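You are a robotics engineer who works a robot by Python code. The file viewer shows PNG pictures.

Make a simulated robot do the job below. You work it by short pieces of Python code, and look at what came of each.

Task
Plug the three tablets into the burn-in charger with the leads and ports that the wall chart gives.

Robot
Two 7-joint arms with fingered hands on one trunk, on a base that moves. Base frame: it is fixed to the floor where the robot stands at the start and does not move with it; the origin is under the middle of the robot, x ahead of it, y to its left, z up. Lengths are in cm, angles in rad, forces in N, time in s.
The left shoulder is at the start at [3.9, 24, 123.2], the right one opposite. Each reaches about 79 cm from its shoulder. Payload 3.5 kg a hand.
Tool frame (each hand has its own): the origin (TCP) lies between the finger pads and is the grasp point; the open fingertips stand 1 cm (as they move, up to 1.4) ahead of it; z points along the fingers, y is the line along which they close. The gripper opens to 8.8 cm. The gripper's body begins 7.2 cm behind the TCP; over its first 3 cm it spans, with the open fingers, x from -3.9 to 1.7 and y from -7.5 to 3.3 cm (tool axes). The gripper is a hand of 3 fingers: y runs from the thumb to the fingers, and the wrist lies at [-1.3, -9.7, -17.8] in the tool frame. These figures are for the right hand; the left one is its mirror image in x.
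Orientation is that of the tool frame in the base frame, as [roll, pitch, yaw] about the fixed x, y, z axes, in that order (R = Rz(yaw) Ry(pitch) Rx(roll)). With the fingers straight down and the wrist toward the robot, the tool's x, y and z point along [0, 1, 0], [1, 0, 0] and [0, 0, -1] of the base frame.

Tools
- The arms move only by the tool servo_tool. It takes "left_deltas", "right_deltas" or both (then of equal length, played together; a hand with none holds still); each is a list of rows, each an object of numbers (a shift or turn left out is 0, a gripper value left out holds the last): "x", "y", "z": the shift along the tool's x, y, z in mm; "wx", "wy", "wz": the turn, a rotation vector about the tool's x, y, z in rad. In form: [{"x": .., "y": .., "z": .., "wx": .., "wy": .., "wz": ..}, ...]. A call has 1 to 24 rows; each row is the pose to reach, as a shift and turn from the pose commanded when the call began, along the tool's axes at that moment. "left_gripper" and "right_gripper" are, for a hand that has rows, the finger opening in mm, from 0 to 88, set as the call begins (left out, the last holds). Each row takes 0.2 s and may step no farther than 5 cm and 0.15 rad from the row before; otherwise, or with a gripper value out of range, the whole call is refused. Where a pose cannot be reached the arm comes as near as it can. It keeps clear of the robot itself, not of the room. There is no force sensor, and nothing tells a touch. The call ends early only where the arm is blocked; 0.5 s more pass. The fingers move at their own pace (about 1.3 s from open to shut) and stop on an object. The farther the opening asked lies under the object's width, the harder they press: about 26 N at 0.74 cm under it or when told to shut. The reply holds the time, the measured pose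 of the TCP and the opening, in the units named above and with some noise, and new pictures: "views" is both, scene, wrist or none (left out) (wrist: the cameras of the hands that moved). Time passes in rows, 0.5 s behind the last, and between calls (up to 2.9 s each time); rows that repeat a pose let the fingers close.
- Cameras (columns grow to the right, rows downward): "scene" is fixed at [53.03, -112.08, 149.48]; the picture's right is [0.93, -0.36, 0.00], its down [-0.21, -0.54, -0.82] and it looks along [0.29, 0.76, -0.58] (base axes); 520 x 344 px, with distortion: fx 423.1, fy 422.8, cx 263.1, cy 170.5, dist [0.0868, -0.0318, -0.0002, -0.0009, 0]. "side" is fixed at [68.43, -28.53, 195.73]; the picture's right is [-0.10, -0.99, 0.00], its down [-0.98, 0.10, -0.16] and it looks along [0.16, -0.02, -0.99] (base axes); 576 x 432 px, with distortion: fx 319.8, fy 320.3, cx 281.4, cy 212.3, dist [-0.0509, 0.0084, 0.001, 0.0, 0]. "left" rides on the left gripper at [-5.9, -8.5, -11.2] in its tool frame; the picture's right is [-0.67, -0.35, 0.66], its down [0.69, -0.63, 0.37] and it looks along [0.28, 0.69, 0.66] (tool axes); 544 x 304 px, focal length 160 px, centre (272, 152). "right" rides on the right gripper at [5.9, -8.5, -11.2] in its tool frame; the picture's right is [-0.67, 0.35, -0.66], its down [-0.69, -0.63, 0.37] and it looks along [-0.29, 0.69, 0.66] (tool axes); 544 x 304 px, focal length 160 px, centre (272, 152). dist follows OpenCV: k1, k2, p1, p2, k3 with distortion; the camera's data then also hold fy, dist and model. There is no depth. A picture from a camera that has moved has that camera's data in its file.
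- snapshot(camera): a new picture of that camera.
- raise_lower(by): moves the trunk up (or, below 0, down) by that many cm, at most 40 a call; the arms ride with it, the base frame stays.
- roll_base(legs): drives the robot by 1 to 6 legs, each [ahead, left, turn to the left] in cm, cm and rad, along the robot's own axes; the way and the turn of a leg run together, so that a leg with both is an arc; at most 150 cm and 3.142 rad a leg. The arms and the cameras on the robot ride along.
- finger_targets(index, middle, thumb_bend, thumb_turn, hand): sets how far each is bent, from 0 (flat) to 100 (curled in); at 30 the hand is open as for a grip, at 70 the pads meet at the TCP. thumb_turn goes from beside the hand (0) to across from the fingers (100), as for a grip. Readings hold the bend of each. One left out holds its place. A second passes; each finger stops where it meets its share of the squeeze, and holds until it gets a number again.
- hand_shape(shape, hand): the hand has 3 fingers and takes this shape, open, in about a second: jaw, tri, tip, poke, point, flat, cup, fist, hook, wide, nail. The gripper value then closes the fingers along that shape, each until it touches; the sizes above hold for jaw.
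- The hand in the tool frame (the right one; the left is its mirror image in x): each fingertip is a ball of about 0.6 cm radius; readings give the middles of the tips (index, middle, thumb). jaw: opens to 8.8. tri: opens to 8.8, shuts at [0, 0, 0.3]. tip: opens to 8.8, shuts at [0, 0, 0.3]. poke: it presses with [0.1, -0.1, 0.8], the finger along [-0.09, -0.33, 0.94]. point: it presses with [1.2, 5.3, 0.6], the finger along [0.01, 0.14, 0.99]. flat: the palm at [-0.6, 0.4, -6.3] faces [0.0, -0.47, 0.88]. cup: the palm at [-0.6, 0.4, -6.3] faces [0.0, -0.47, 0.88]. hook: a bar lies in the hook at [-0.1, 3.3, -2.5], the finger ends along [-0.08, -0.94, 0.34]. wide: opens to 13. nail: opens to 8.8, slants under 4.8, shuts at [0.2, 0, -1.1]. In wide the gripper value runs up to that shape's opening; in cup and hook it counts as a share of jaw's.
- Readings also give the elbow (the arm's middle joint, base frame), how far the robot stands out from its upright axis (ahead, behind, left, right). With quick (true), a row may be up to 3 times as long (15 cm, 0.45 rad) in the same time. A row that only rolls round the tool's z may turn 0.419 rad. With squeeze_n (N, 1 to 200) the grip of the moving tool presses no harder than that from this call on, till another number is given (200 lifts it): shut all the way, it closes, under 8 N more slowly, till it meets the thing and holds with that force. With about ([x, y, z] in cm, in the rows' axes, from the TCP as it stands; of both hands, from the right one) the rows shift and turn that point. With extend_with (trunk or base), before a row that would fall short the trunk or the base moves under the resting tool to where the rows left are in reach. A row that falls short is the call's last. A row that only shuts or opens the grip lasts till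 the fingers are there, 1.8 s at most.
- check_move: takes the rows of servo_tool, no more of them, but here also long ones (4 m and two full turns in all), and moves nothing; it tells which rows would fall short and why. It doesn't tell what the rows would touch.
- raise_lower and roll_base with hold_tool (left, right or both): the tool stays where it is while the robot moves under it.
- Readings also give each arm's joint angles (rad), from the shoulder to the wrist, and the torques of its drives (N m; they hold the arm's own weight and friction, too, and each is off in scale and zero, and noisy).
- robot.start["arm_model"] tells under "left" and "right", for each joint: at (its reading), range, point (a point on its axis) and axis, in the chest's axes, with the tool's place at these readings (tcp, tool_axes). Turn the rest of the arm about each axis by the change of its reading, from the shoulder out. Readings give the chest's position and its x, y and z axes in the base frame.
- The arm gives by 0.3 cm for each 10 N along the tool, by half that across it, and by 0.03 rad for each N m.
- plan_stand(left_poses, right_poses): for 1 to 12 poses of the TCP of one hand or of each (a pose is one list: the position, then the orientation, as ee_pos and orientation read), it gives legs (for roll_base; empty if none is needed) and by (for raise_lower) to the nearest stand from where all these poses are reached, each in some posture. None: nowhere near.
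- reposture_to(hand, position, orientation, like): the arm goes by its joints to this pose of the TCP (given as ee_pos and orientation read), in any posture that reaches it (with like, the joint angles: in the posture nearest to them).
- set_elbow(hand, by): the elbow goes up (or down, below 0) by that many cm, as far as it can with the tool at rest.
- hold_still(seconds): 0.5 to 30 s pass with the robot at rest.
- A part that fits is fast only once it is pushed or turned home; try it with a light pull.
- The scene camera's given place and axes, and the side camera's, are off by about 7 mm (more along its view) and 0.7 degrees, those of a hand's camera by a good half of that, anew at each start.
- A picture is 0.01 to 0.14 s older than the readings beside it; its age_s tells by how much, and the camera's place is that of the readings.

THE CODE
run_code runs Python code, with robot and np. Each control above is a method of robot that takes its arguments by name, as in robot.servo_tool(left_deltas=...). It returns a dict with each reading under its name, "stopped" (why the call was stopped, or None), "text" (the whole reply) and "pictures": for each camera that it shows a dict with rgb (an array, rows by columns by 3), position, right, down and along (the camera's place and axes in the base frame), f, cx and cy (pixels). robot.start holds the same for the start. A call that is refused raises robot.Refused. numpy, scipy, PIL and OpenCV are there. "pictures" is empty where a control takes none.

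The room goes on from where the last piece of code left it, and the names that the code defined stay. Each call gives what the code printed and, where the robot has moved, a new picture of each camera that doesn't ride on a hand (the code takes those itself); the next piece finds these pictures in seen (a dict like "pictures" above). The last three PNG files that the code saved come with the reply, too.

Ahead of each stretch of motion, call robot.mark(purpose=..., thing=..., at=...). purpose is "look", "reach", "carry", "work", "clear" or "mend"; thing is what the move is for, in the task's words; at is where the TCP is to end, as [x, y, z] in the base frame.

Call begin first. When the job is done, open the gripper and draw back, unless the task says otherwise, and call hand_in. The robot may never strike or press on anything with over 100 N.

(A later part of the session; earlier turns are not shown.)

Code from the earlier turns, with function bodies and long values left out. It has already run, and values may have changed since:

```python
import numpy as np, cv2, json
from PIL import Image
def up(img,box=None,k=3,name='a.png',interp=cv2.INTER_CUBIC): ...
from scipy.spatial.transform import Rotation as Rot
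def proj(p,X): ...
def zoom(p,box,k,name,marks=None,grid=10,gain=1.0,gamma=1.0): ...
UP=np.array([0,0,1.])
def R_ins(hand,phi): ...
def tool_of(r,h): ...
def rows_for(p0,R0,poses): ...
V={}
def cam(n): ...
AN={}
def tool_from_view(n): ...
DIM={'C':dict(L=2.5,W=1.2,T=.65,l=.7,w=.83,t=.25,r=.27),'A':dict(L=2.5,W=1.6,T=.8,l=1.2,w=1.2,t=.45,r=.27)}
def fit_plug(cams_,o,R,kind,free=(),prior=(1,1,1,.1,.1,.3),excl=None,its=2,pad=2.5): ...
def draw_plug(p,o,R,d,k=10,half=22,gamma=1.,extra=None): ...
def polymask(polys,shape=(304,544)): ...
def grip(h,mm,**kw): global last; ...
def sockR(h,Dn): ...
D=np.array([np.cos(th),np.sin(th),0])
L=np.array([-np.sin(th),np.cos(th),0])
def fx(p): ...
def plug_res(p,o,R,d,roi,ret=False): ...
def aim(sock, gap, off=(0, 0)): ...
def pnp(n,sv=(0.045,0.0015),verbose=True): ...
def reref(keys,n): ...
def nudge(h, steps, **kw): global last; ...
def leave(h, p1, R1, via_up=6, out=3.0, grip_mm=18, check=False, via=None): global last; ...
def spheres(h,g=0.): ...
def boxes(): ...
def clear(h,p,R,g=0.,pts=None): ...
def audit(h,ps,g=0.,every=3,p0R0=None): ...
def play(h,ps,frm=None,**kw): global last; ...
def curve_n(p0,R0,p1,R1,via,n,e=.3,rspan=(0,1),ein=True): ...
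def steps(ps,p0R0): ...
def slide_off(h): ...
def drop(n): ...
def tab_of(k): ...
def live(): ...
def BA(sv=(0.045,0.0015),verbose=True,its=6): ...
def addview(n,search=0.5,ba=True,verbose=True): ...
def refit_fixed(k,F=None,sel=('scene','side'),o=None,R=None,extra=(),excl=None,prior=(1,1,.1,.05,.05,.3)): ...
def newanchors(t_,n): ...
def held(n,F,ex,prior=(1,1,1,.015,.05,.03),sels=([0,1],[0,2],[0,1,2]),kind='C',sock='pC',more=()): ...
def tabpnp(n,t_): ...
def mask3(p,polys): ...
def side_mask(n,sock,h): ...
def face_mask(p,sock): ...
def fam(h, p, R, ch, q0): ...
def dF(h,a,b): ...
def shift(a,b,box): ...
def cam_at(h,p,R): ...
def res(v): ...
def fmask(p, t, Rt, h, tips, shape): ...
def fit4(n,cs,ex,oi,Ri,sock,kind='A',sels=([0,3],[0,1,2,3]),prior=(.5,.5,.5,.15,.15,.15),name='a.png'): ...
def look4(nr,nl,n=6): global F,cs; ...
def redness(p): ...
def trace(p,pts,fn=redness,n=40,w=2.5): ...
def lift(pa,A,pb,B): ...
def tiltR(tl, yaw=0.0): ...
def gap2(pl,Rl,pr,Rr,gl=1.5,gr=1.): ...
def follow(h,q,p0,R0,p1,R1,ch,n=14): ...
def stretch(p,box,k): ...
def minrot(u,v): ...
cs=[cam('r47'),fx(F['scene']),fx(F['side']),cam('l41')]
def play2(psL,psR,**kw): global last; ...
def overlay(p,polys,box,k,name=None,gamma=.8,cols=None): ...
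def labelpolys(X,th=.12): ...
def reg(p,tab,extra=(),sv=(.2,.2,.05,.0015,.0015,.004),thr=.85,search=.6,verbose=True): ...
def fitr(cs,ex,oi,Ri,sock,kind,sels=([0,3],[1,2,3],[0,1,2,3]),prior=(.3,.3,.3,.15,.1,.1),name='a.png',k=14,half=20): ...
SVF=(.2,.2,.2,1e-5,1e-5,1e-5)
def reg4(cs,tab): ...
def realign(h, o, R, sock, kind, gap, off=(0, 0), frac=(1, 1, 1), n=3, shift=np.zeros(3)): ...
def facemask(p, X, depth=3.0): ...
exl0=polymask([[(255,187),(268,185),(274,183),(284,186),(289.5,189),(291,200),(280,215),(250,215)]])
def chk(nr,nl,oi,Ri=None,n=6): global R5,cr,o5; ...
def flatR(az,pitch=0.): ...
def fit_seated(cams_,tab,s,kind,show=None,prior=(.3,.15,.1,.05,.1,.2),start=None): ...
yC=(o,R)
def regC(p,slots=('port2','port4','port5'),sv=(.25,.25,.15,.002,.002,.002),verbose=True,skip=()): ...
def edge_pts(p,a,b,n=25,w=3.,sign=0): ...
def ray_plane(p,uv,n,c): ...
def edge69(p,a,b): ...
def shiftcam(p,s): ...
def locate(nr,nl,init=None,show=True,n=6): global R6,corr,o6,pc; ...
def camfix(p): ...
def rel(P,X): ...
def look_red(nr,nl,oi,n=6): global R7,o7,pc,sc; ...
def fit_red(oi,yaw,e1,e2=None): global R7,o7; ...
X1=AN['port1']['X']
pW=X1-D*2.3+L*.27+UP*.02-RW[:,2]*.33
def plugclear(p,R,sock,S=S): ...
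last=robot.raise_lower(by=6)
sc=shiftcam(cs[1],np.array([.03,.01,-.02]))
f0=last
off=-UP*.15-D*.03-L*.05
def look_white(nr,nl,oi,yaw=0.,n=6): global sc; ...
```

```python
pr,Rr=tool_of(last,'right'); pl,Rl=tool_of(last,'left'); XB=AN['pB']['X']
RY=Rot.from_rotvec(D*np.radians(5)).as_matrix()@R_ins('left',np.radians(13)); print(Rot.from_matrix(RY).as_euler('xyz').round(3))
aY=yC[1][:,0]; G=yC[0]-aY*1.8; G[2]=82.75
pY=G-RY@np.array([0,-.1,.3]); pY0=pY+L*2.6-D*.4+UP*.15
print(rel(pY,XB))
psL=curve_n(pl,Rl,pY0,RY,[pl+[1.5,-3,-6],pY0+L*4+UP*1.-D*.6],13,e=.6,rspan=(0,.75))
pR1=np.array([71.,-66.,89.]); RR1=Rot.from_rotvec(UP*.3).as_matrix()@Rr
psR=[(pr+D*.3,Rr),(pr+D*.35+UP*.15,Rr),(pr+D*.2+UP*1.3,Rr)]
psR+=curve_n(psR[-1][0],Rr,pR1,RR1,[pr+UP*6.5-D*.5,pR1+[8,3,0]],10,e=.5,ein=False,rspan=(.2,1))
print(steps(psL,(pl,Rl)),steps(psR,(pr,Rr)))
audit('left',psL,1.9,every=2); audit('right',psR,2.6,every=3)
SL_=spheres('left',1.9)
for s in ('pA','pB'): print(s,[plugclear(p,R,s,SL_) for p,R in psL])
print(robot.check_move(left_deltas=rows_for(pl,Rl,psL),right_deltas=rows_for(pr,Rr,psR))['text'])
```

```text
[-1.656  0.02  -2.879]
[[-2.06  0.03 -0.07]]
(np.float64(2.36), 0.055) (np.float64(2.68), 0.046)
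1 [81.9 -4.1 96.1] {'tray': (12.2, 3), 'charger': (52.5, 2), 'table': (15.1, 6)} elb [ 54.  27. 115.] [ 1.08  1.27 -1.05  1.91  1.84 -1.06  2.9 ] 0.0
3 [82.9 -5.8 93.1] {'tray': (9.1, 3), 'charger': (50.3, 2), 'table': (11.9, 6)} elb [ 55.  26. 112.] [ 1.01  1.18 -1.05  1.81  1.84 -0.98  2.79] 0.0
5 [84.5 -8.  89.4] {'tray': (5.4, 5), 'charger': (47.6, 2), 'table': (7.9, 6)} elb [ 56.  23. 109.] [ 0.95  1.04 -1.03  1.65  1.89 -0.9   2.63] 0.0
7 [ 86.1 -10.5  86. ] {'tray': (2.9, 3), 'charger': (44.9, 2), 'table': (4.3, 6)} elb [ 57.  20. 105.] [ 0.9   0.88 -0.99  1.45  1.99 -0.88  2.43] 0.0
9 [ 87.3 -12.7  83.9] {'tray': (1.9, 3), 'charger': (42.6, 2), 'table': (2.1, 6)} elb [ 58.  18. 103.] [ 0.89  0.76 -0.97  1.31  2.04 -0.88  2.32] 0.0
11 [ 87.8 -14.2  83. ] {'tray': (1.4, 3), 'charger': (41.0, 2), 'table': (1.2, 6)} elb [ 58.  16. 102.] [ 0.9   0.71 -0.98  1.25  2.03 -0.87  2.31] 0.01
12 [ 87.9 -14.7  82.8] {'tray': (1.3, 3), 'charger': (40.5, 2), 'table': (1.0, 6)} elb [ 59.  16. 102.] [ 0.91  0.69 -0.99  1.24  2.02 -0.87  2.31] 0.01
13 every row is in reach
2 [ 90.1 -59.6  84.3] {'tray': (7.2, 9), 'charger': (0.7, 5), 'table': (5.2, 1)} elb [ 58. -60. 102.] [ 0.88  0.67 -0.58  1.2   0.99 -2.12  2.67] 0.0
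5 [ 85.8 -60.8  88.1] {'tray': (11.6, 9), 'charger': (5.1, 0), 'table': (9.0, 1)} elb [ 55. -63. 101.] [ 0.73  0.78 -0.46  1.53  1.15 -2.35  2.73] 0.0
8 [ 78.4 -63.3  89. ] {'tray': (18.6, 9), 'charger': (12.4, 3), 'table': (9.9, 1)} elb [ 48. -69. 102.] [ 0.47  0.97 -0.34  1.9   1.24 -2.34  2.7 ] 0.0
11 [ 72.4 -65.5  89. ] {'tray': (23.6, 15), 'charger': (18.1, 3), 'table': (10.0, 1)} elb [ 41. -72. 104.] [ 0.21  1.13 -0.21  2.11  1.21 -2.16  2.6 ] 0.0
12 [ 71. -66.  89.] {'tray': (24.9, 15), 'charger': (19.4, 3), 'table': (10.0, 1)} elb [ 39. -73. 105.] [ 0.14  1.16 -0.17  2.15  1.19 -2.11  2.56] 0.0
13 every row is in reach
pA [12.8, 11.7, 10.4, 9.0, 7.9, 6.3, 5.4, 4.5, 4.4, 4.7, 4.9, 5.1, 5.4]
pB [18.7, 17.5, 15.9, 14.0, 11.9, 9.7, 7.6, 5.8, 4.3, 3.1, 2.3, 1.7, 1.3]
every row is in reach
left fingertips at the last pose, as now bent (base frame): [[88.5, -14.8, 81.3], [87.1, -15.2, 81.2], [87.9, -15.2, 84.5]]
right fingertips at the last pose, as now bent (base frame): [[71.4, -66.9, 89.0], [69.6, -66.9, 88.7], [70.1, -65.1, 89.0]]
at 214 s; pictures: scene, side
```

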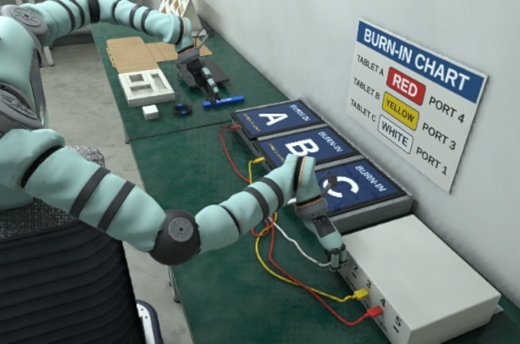

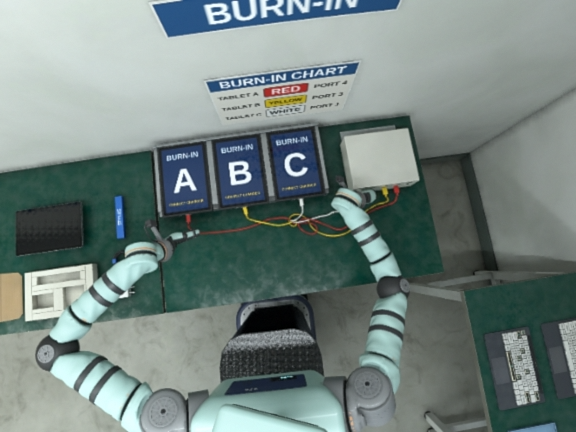

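```python
pA_=pY+L*2.2-D*.3+UP*.1
psL=curve_n(pl,Rl,pA_,RY,[pl+[1.5,-3,-6],pA_+L*4+UP*.8-D*.6],12,e=.35,rspan=(0,.75))+[(pY+L*1.1-D*.12+UP*.04,RY),(pY+L*.35,RY),(pY,RY)]
psR=psR[:3]+curve_n(psR[2][0],Rr,pR1,RR1,[pr+UP*6.5-D*.5,pR1+[8,3,0]],12,e=.5,ein=False,rspan=(.2,1))
print(steps(psL,(pl,Rl)),len(psL),len(psR),[plugclear(p,R,'pB',SL_) for p,R in psL[-4:]],clear('left',*psL[-1],1.9))
assert robot.check_move(left_deltas=rows_for(pl,Rl,psL),right_deltas=rows_for(pr,Rr,psR))['text'].startswith('every row')
robot.mark(purpose='reach',thing='yellow lead small plug in tablet B',at=[float(x) for x in pY])
play2(psL,psR,right_gripper=26)
look4('r85','l79',8)
up(np.vstack([V['l79']['rgb'],V['r85']['rgb']]),None,2,'b.png')
cB=[reg(p,'B',sv=(.4,.4,.2,.003,.003,.003) if p['hand'] in('left','right') else SVF,verbose=False,search=.9) for p in (cs[3],cs[1],cs[2])]
print([(q['position']-p['position']).round(2) for q,p in zip(cB,(cs[3],cs[1],cs[2]))])
Image.fromarray(np.hstack([draw_plug(p_,yC[0],yC[1],DIM['C'],9,30,gamma=.8,extra=[tuple(proj(p_,XB)[0])]) for p_ in cB])).save('a.png')
t,Rt=tool_from_view('l79'); t=t+cB[0]['position']-cs[3]['position']; tp=t+np.array(last['left_fingertips'])@Rt.T; print(rel(tp,XB)); print(((tp-yC[0])@yC[1]).round(2))
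```

```text
(np.float64(2.35), 0.053) 15 15 [0.9, 0.5, 0.4, 0.4] {'tray': (0.9, 3), 'charger': (37.9, 2), 'table': (0.9, 6)}
t 218.0 stopped None left [88.33, -17.21, 82.69] [-1.658, 0.024, -2.877] gap 1.85 tips [[-0.47, 1.53, 0.47], [1.06, 1.64, 0.41], [0.12, -1.72, 0.29]] 
  q [0.941, 0.648, -1.005, 1.216, 1.981, -0.848, 2.353] tau [12.06, 5.02, 4.75, 2.26, 0.18, 0.3, 0.05] elbow [59.38, 14.06, 101.79] chest [31.0, -22.07, 117.17]
  err [-0.09  0.08  0.01] [ 0.003 -0.004  0.002]
t 218.0 stopped None right [70.45, -66.09, 89.22] [-3.141, -0.157, 0.339] gap 2.69 tips [[0.52, 1.85, 0.28], [-0.88, 1.92, 0.29], [-0.02, -1.99, 0.2]] 
  q [0.126, 1.141, -0.133, 2.175, 1.229, -2.164, 2.571] tau [6.89, 9.85, 6.26, 1.93, -0.34, 0.01, 0.14] elbow [38.84, -73.02, 103.81] chest [31.0, -22.07, 117.17]
  err [-0.55 -0.09  0.22] [ 0.004  0.008 -0.002]
[array([ 0.04, -0.08,  0.02]), array([ 0.02, -0.04,  0.05]), array([ 0.05, -0.02, -0.01])]
[[-1.55 -0.16 -1.52]
 [-3.05 -0.43 -1.67]
 [-2.18 -0.4   1.71]]
[[-1.34  1.52  0.1 ]
 [-2.87  1.67  0.03]
 [-2.01 -1.71 -0.15]]
at 218 s; pictures: scene, side, b.png, a.png
```

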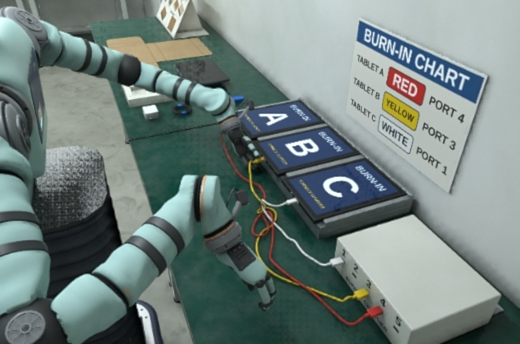

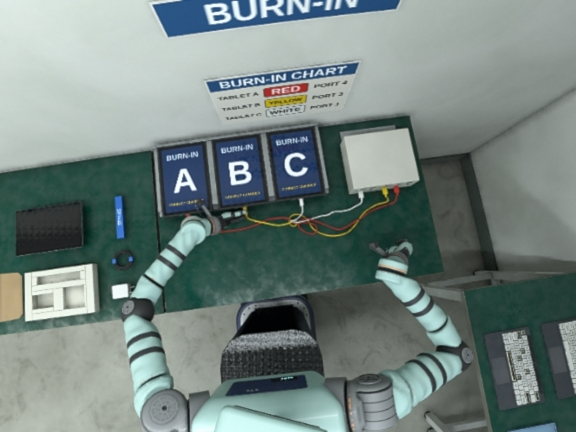

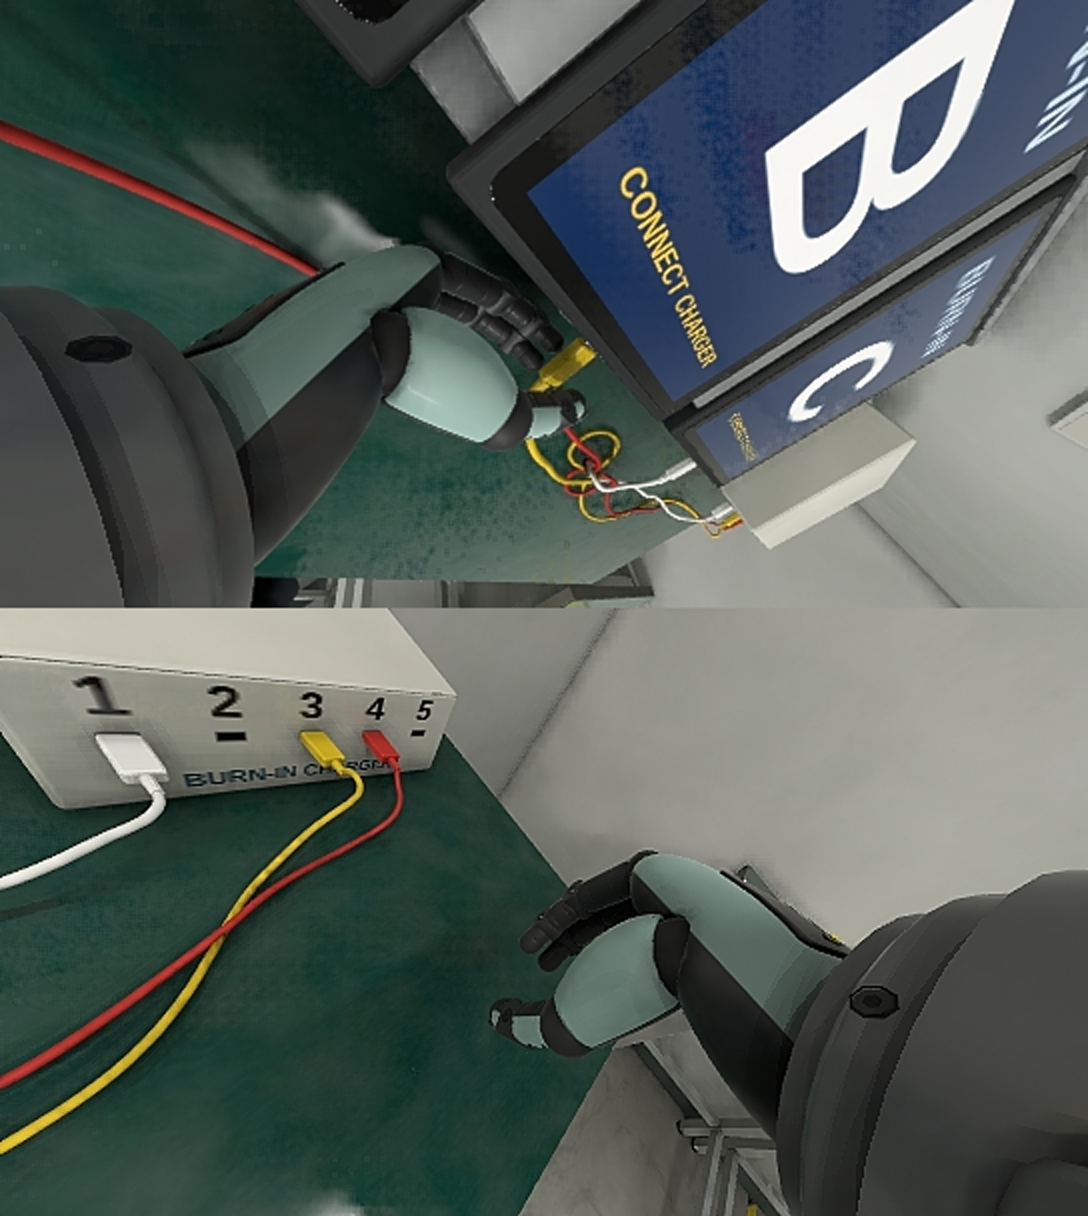

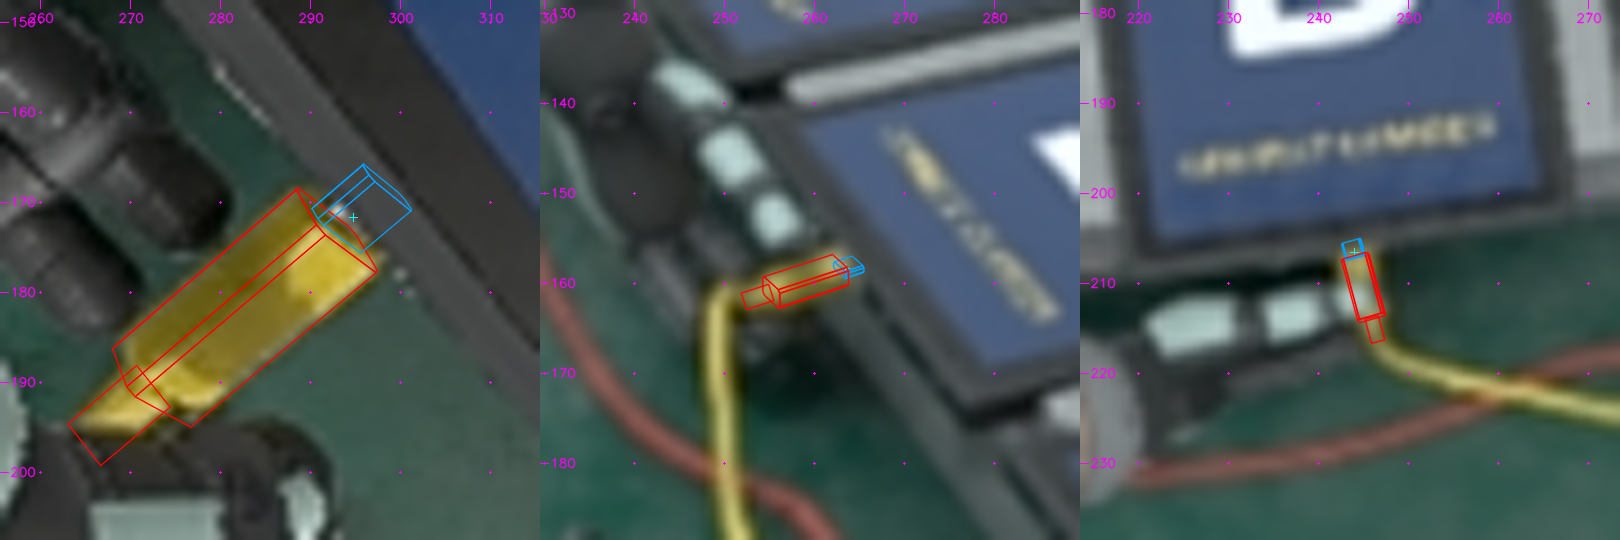

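```python
X=XB
def chkB(nr,nl,oi,Ri,new=True,thumb=None):
    global cB,oB,RB
    if new: look4(nr,nl,6)
    cB=[reg(p,'B',sv=(.4,.4,.2,.003,.003,.003) if p['hand'] in('left','right') else SVF,verbose=False,search=.9) for p in (cs[3],cs[1],cs[2])]
    t,Rt=tool_from_view(nl); ex=[(exl0 if thumb is None else thumb)|facemask(cB[0],XB)]+[fmask(p,t,Rt,'left',last['left_fingertips'],p['rgb'].shape[:2]) for p in cB[1:]]
    oB,RB,d,sd,c=fit_plug(cB,oi,Ri,'C',prior=(.3,.06,.1,.1,.15,.08),excl=ex,its=4,pad=2.2)
    print('front',rel(oB,XB),'rear',rel(oB-RB[:,0]*2.53,XB),np.degrees(Rot.from_matrix(RB@sockR(None,D).T).as_rotvec()).round(1),sd.round(3))
    ims=[draw_plug(p_,oB,RB,DIM['C'],12,22,gamma=.8,extra=[tuple(proj(p_,XB)[0])]) for p_ in cB]
    Image.fromarray(np.hstack(ims)).save('a.png')
    p=cB[0]; c=proj(p,XB)[0].astype(int)
    overlay(p,[np.array([XB-D*d_+L*1.2,XB-D*d_-L*1.2]) for d_ in (0,.25,.5,.75)],(c[0]-24,c[1]-14,c[0]+10,c[1]+20),20,'b.png',gamma=.7)
chkB('r85','l79',yC[0],yC[1],new=False,thumb=polymask([[(255,195),(270,195),(285,193.5),(293,198),(293,215),(250,215)]]))
robot.mark(purpose='work',thing='yellow lead small plug: press home in tablet B',at=[float(x) for x in pY+D*.15+L*.3])
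f0=last
grip('left',0,squeeze_n=200); print(dF('left',f0,last))
chkB('r86','l80',oB,RB)
```

```text
front [[-0.21  0.02  0.04]] rear [[-2.72 -0.34  0.01]] [ 2.8 -0.3  8.2] [0.015 0.031 0.034 0.024 0.014 0.013]
t 219.4 stopped None left [88.29, -17.23, 82.64] [-1.659, 0.023, -2.881] gap 0.11 tips [[-0.61, 0.58, 0.32], [0.55, 0.61, 0.35], [-0.12, -0.73, 0.16]] 
  q [0.941, 0.648, -1.005, 1.215, 1.981, -0.85, 2.353] tau [14.06, 5.11, 5.93, 2.04, 0.2, 0.81, 0.04] elbow [59.38, 14.06, 101.79] chest [30.99, -22.08, 117.16]
[ 2.8 -0.9  1.4]
front [[-0.15  0.05  0.02]] rear [[-2.64 -0.35  0.22]] [-0.2  4.6  9.1] [0.023 0.028 0.036 0.028 0.018 0.02 ]
at 219 s; pictures: scene, side, a.png, b.png
```

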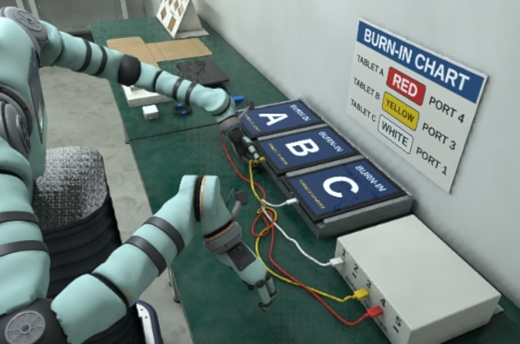

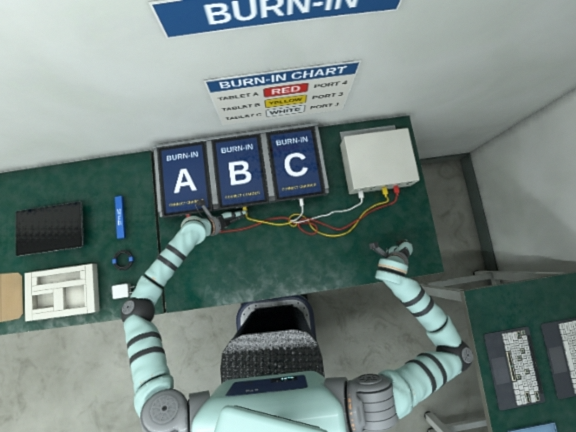

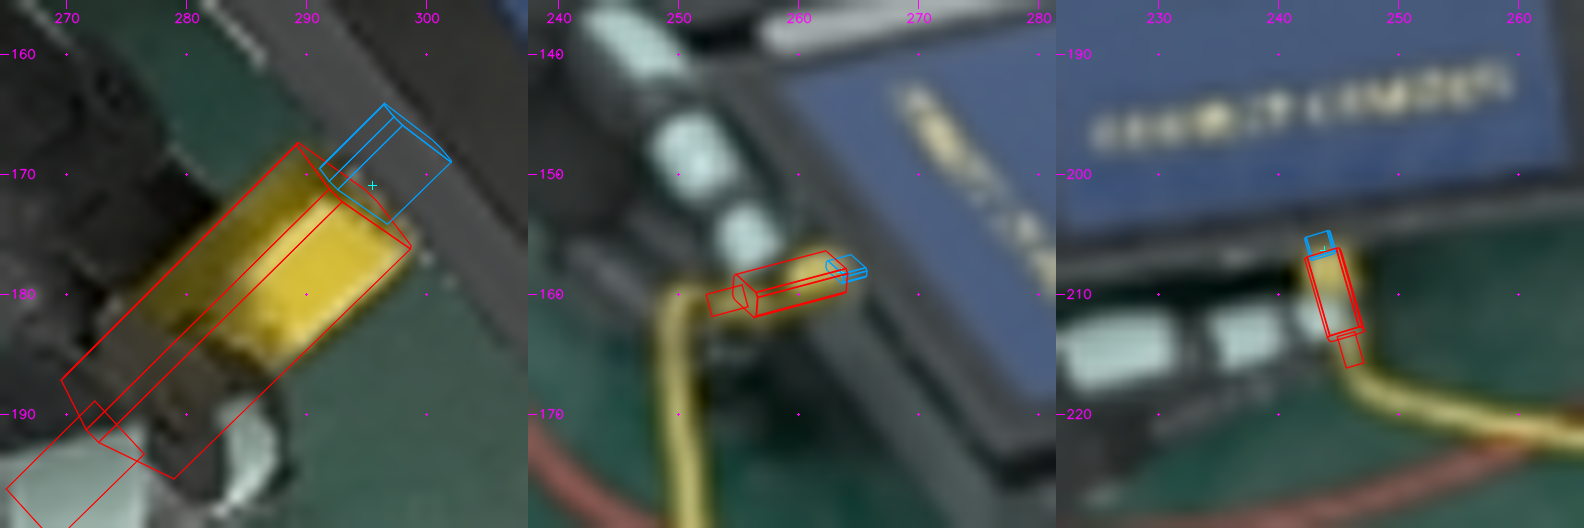

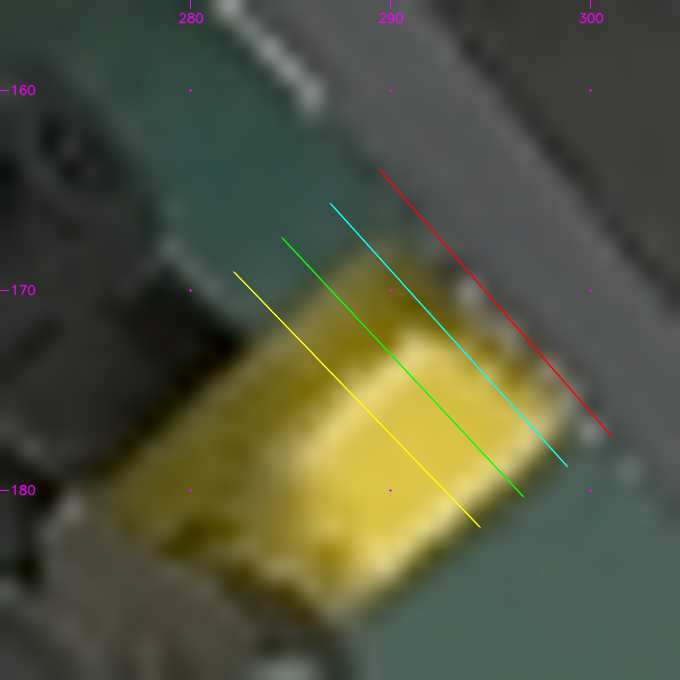

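```python
pl,Rl=tool_of(last,'left'); ps=[]
for s_,a in ((.35,.08),(.7,.18),(1.,.35),(1.,.6),(1.,.85),(1.,1.05)):
    Q=Rot.from_rotvec(-UP*np.radians(4)*s_).as_matrix(); ps.append((XB+Q@(pl-XB)+(L*.3-UP*.1)*s_+D*a,Q@Rl))
play('left',ps); print(dF('left',f0,last))
chkB('r87','l81',XB-D*.12,sockR(None,D))
```

```text
t 221.0 stopped None left [88.87, -16.83, 82.48] [-1.662, 0.018, -2.952] gap 0.0 tips [[-0.52, 0.57, 0.36], [0.5, 0.68, 0.45], [0.32, -0.71, 0.21]] 
  q [0.962, 0.592, -0.962, 1.07, 2.1, -0.984, 2.213] tau [19.68, 9.39, 9.79, -1.12, 0.14, 3.36, 0.39] elbow [60.0, 12.41, 101.89] chest [30.74, -22.03, 117.13]
  err [-0.46 -0.09 -0.06] [ 0.002  0.005 -0.001]
[17.7  0.2  3.7]
front [[-0.07  0.07 -0.03]] rear [[-2.59  0.04 -0.23]] [-0.8 -4.5  0.7] [0.02  0.025 0.032 0.015 0.015 0.016]
at 221 s; pictures: scene, side, a.png, b.png
```

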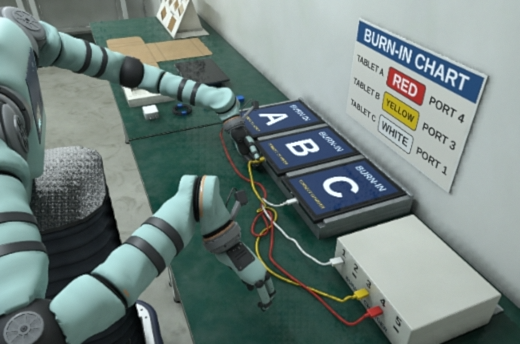

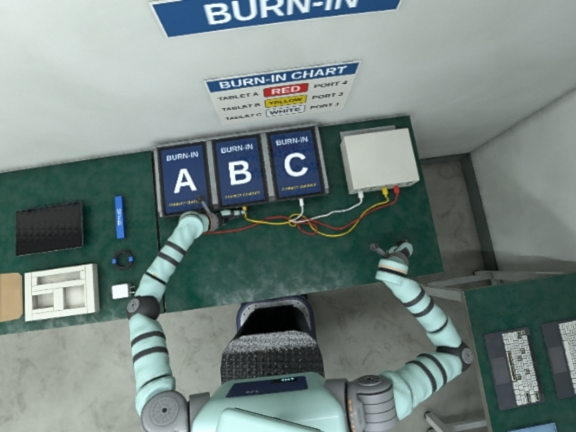

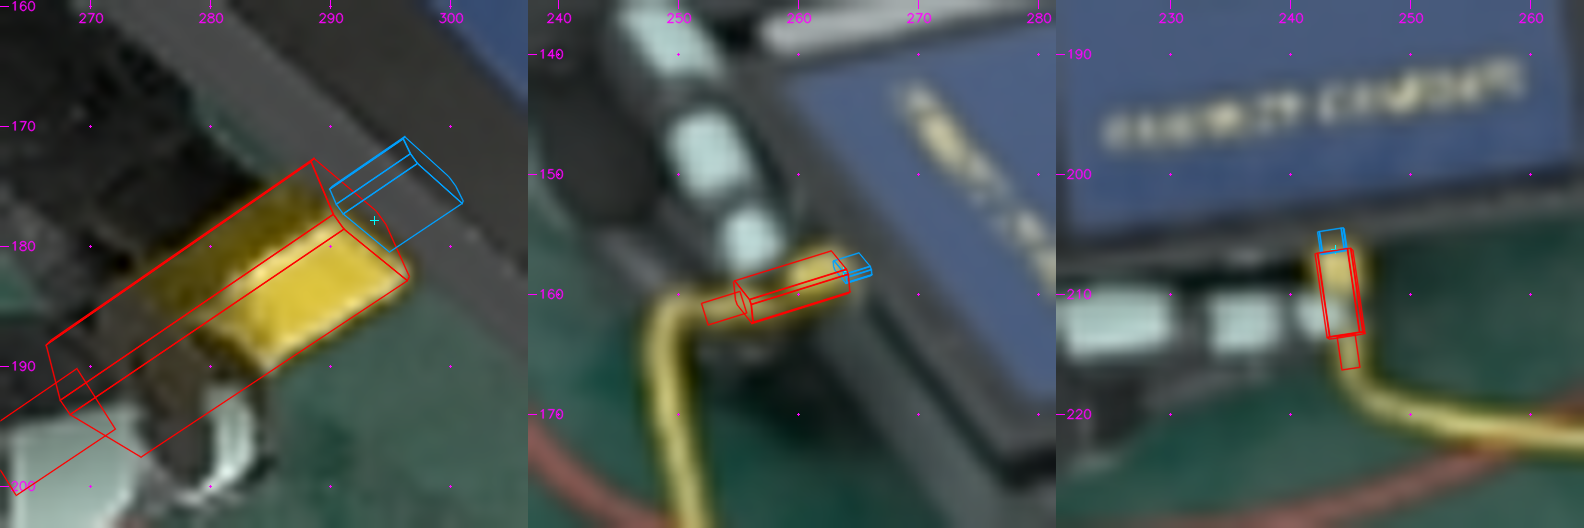

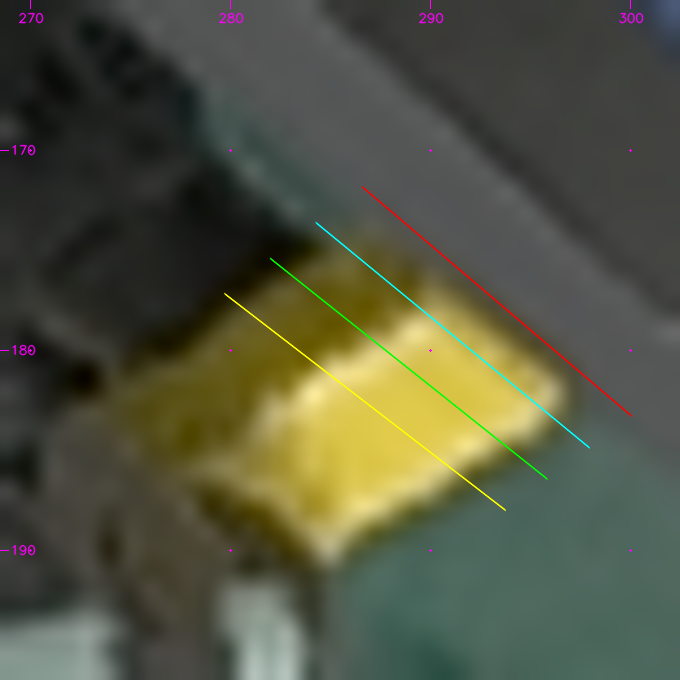

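```python
nudge('left',[UP*.13+D*.05,UP*.15+D*.05,UP*.13-D*.35,UP*.08-D*.75,UP*.04-D*1.05])
print(dF('left',f0,last))
chkB('r88','l82',XB-D*.1,sockR(None,D))
```

```text
t 222.5 stopped None left [88.45, -16.88, 82.45] [-1.66, 0.02, -2.946] gap 0.0 tips [[-0.55, 0.72, 0.33], [0.5, 0.68, 0.45], [0.2, -0.65, 0.21]] 
  q [0.948, 0.62, -0.97, 1.136, 2.068, -0.951, 2.25] tau [13.36, 4.74, 5.26, 3.81, 0.56, 0.29, -0.14] elbow [59.35, 13.15, 101.7] chest [31.06, -21.99, 117.18]
  moved ahead -0.42 left -0.03 up -0.03
  dF ahead -20.2 left 0.2 up -0.1 [-6.32 -4.65 -4.53  4.93  0.42 -3.07 -0.53]
  fk moved ahead -0.40 left 0.01 up 0.20
[-2.7  0.4  3.9]
front [[-0.08  0.09 -0.01]] rear [[-2.61  0.01 -0.07]] [-1.1 -1.4  1.9] [0.022 0.027 0.034 0.018 0.016 0.017]
at 222 s; pictures: scene, side, a.png, b.png
```

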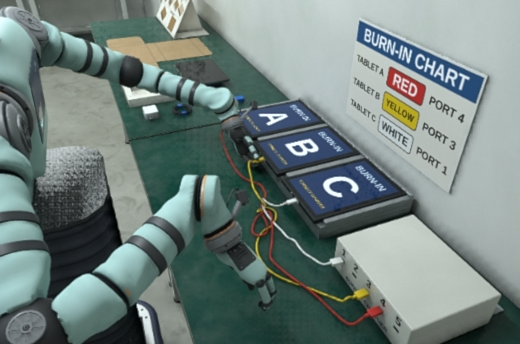

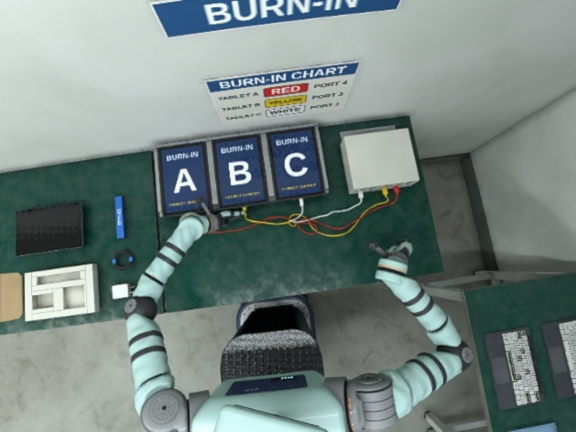

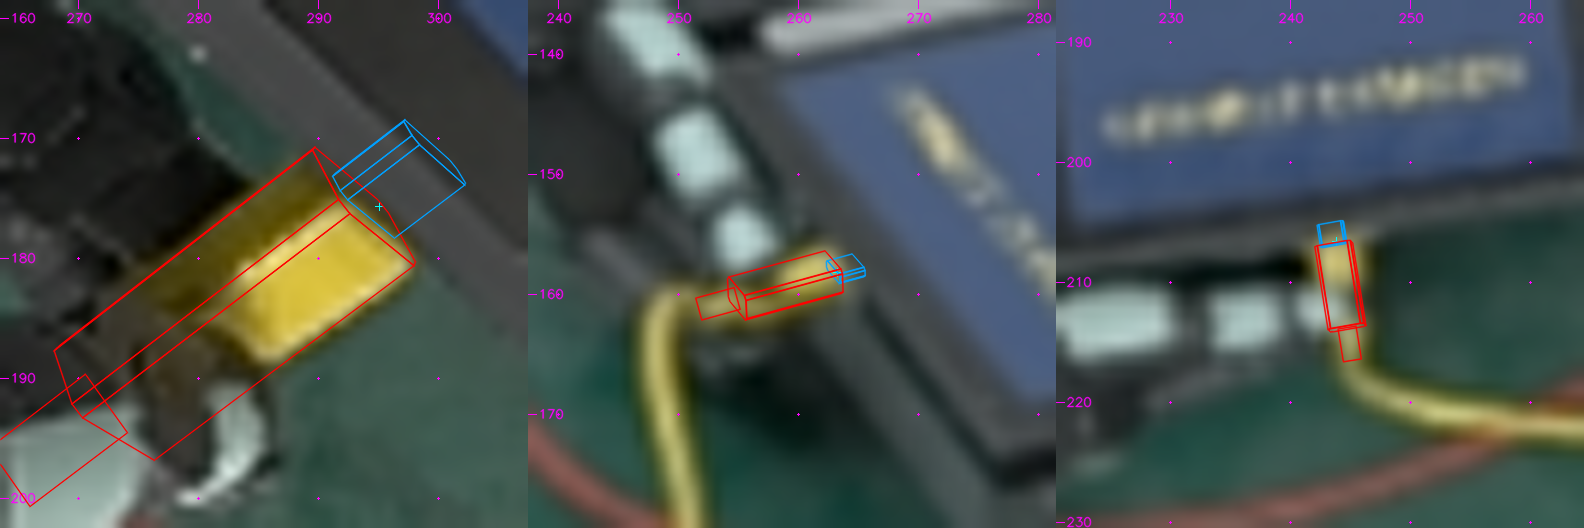

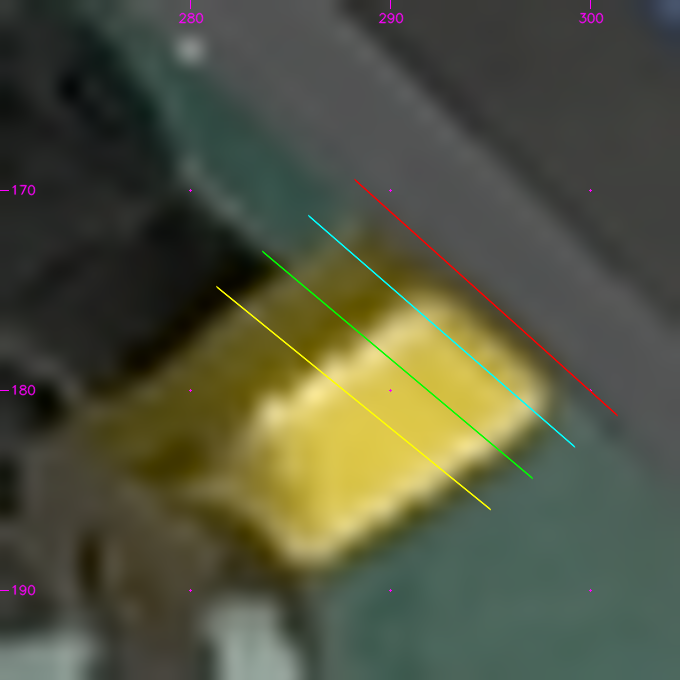

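```python
pl,Rl=tool_of(last,'left')
pE=np.array([84.5,-12.5,88.]); RE=Rot.from_rotvec(UP*.07).as_matrix()@Rl
ps=[(pl+D*.1,Rl),(pl+D*.05+L*.25,Rl),(pl-D*.15+L*1.3,Rl),(pl-D*.5+L*2.5+UP*.3,Rl)]
ps+=curve_n(ps[-1][0],Rl,pE,RE,[ps[-1][0]+L*1.6+UP*1.2-D*.8],5,e=.7,ein=False)
print(steps(ps,(pl,Rl)),[plugclear(p,R,'pB',SL_) for p,R in ps],[plugclear(p,R,'pA',SL_) for p,R in ps]); audit('left',ps,2.,every=3)
assert robot.check_move(left_deltas=rows_for(pl,Rl,ps))['text'].startswith('every row')
robot.mark(purpose='clear',thing='yellow lead small plug',at=[float(x) for x in pE])
play('left',ps,left_gripper=20)
look4('r89','l83',10)
up(V['l83']['rgb'],None,2,'b.png')
rows=[]
for tab,s in (('A','pA'),('B','pB'),('C','pC')):
    o,R,im=fit_seated([cs[3],cs[1],cs[2]],tab,s,'C',prior=(.3,.05,.1,.02,.1,.05)); rows.append(np.hstack(im))
Image.fromarray(np.vstack(rows)).save('a.png')
```

```text
(np.float64(1.57), 0.019) [0.2, 0.2, 0.4, 1.5, 2.3, 2.9, 3.7, 4.6, 5.3] [6.1, 5.9, 5.3, 4.8, 4.9, 5.7, 6.2, 7.0, 7.5]
2 [ 88.3 -15.6  82.4] {'tray': (0.9, 5), 'charger': (39.6, 2), 'table': (0.6, 6)} elb [ 59.  14. 102.] [ 0.93  0.63 -0.96  1.13  2.09 -0.97  2.22] 0.02
5 [ 86.5 -13.1  84.8] {'tray': (2.6, 3), 'charger': (42.3, 2), 'table': (3.0, 6)} elb [ 58.  18. 103.] [ 0.89  0.78 -0.96  1.34  2.05 -0.91  2.34] 0.0
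8 [ 84.5 -12.5  88. ] {'tray': (4.9, 5), 'charger': (43.3, 2), 'table': (6.2, 6)} elb [ 57.  21. 105.] [ 0.9   0.9  -0.99  1.55  1.97 -0.85  2.51] 0.0
9 every row is in reach
t 224.7 stopped None left [84.36, -12.51, 88.31] [-1.655, 0.021, -2.875] gap 2.0 tips [[-0.49, 1.6, 0.23], [0.9, 1.64, 0.27], [0.03, -1.61, 0.28]] 
  q [0.89, 0.918, -0.977, 1.574, 1.97, -0.853, 2.52] tau [11.19, 6.57, 4.99, 2.0, 0.14, 0.28, 0.03] elbow [55.84, 21.08, 105.35] chest [30.97, -22.06, 117.19]
  err [-0.14 -0.01  0.31] [-0.005 -0.002  0.001]
Traceback (most recent call last):
  File "code200", line 4, in fit_seated
    qs.append(reg(p,tab,sv=(.4,.4,.2,.003,.003,.003) if p['hand'] in('left','right') else SVF,verbose=False,search=.9) if tab else p)
              ~~~^^^^^^^^^^^^^^^^^^^^^^^^^^^^^^^^^^^^^^^^^^^^^^^^^^^^^^^^^^^^^^^^^^^^^^^^^^^^^^^^^^^^^^^^^^^^^^^^^^^^^
  File "code175", line 12, in reg
    r=least_squares(f,np.zeros(6),loss='cauchy',x_scale=[.05]*3+[.002]*3)
  File "code175", line 11, in <lambda>
    f=lambda v:np.r_[(proj(cadj(p,v),Xs)-uvs).ravel()/.25,v/sv]
                      ~~~~^^^^^^^^^^^^^^
  File "code3", line 12, in proj
    c=(X-p['position'])@camR(p).T
       ~^~~~~~~~~~~~~~
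ValueError: operands could not be broadcast together with shapes (1,0) (3,)
at 225 s; pictures: scene, side, b.png
```

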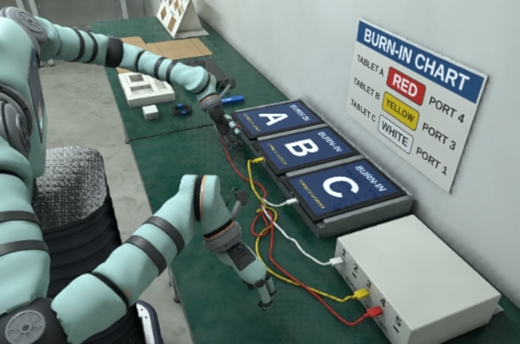

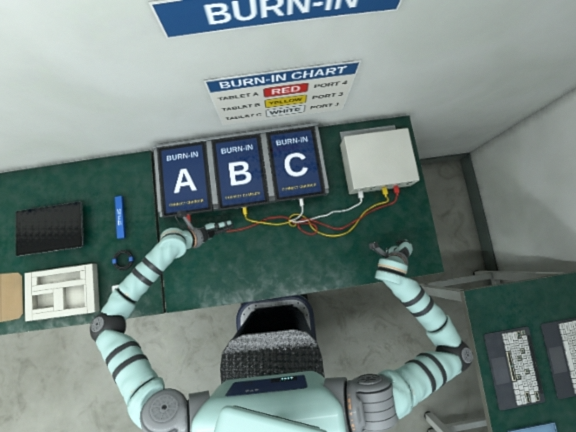

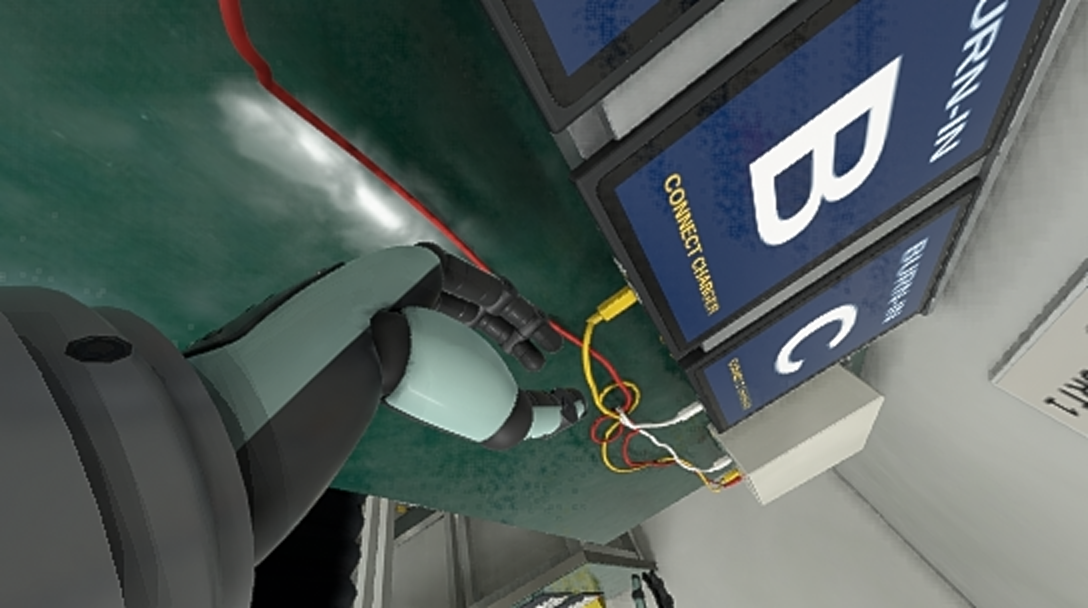

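```python
PR=(.3,.02,.1,.005,.1,.02)
rows=[]
for tab,s,names in (('A','pA',('l57','l61','l74')),('B','pB',('l83',)),('C','pC',('l83','r67','l61'))):
    ims=[]
    for n in names:
        print(n,end=' '); o,R,im=fit_seated([cam(n)],tab,s,'C',prior=PR); ims+=im
    if len(names)>1: print('all',end=' '); fit_seated([cam(n) for n in names],tab,s,'C',prior=PR)
    while len(ims)<3: ims.append(np.zeros_like(ims[0]))
    rows.append(np.hstack(ims))
Image.fromarray(np.vstack(rows)).save('a.png')
raw=[]
for tab,s,n in (('A','pA','l61'),('A','pA','l57'),('B','pB','l83'),('C','pC','r67')):
    p=cam(n); c=proj(p,AN[s]['X']-D*.6)[0].astype(int); raw.append(zoom(p,(c[0]-13,c[1]-13,c[0]+13,c[1]+13),16,None,grid=0,gamma=.75))
Image.fromarray(np.hstack(raw)).save('b.png')
```

```text
l57 pA ['left'] front [ 0.02 -0.01  0.  ] rear [-2.51  0.07 -0.02] rpy [-0.  -0.5 -1.8] 0.023 213
l61 pA ['left'] front [-0.12  0.05  0.  ] rear [-2.65  0.09  0.01] rpy [-0.   0.3 -1. ] 0.024 374
l74 pA ['left'] front [0.03 0.03 0.  ] rear [-2.5  0.1  0. ] rpy [-0.   0.  -1.6] 0.024 234
all pA ['left', 'left', 'left'] front [0.02 0.03 0.04] rear [-2.51  0.1   0.01] rpy [-0.  -0.6 -1.4] 0.011 820
l83 pB ['left'] front [-0.08  0.03  0.  ] rear [-2.61  0.01 -0.  ] rpy [-0.1 -0.2  0.5] 0.015 323
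l83 pC ['left'] front [-0.07  0.04 -0.  ] rear [-2.59 -0.07 -0.04] rpy [ 0.  -0.8  2.6] 0.02 94
r67 pC ['right'] front [-0.03 -0.02 -0.  ] rear [-2.55  0.02  0.02] rpy [-0.   0.5 -1. ] 0.027 305
l61 pC ['left'] front [-0.11  0.05 -0.  ] rear [-2.62 -0.22 -0.14] rpy [ 0.1 -3.2  6. ] 0.016 169
all pC ['left', 'right', 'left'] front [-0.05 -0.01 -0.02] rear [-2.58  0.01 -0.02] rpy [-0.  -0.1 -0.5] 0.011 596
at 225 s; pictures: a.png, b.png
```

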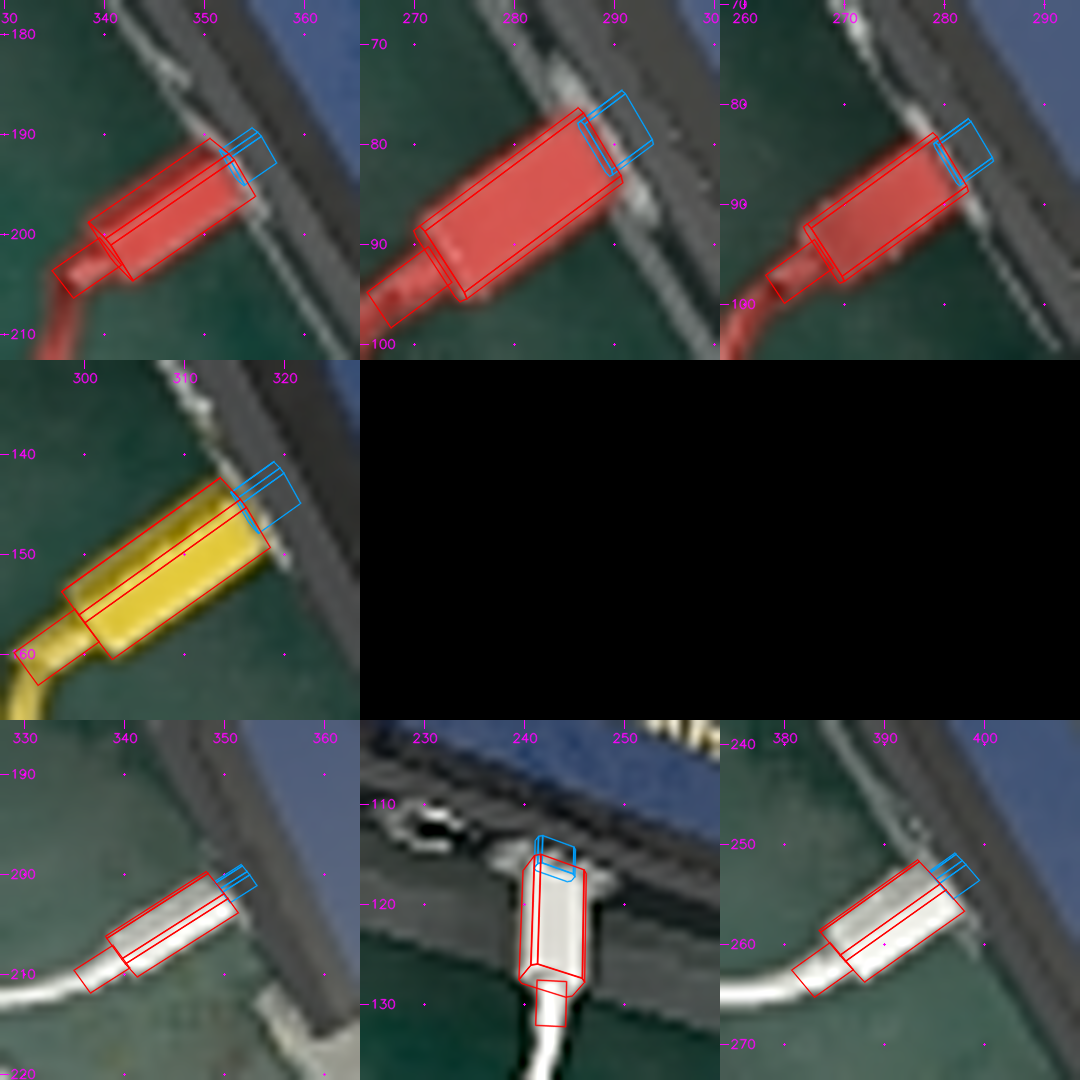

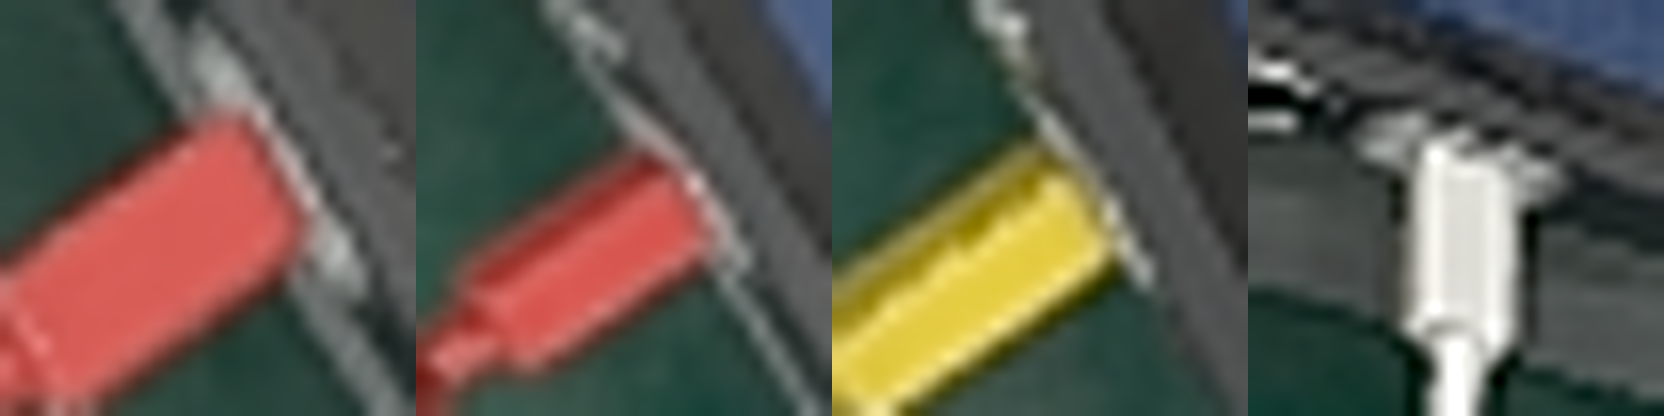

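```python
pl,Rl=tool_of(last,'left'); pr,Rr=tool_of(last,'right')
pL=np.array([73.,-3.,97.]); RL=Rot.from_rotvec(D*.2).as_matrix()@Rl
pR=np.array([66.,-61.,96.]); RR=Rot.from_rotvec(UP*.25).as_matrix()@Rr
psL=curve_n(pl,Rl,pL,RL,[pl+[-2,1.5,6]],8,e=.5); psR=curve_n(pr,Rr,pR,RR,[],8,e=.5)
print(steps(psL,(pl,Rl)),steps(psR,(pr,Rr))); audit('left',psL,6.,every=3); audit('right',psR,6.,every=4)
cm=robot.check_move(left_deltas=rows_for(pl,Rl,psL),right_deltas=rows_for(pr,Rr,psR))['text']; print(cm)
```

```text
(np.float64(2.96), 0.032) (np.float64(1.51), 0.04)
2 [ 82.1 -10.7  92. ] {'tray': (7.8, 3), 'charger': (45.8, 2), 'table': (8.8, 4)} elb [ 55.  24. 109.] [ 0.94  1.06 -1.    1.75  1.93 -0.89  2.69] 0.0
5 [76.4 -5.9 95.8] {'tray': (14.6, 3), 'charger': (52.2, 2), 'table': (12.7, 4)} elb [ 51.  28. 114.] [ 0.92  1.34 -0.97  2.04  1.94 -0.91  2.8 ] 0.0
7 [73. -3. 97.] {'tray': (18.1, 3), 'charger': (56.1, 2), 'table': (14.0, 4)} elb [ 47.  30. 117.] [ 0.86  1.51 -0.94  2.17  1.99 -0.89  2.77] 0.0
8 every row is in reach
3 [ 68.2 -63.5  92.6] {'tray': (28.2, 2), 'charger': (21.8, 3), 'table': (13.6, 1)} elb [ 38. -74. 106.] [ 0.08  1.21 -0.06  2.33  1.34 -2.2   2.56] 0.0
7 [ 66. -61.  96.] {'tray': (29.5, 0), 'charger': (24.6, 3), 'table': (17.0, 1)} elb [ 37. -76. 112.] [ 0.03  1.43  0.    2.46  1.45 -2.06  2.56] 0.45
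8 every row is in reach
every row is in reach
left fingertips at the last pose, as now bent (base frame): [[73.6, -2.6, 95.3], [72.3, -3.0, 95.2], [73.2, -3.7, 98.3]]
right fingertips at the last pose, as now bent (base frame): [[67.6, -62.4, 95.7], [66.4, -63.2, 95.5], [65.0, -59.4, 95.7]]
at 225 s; pictures: scene, side
```

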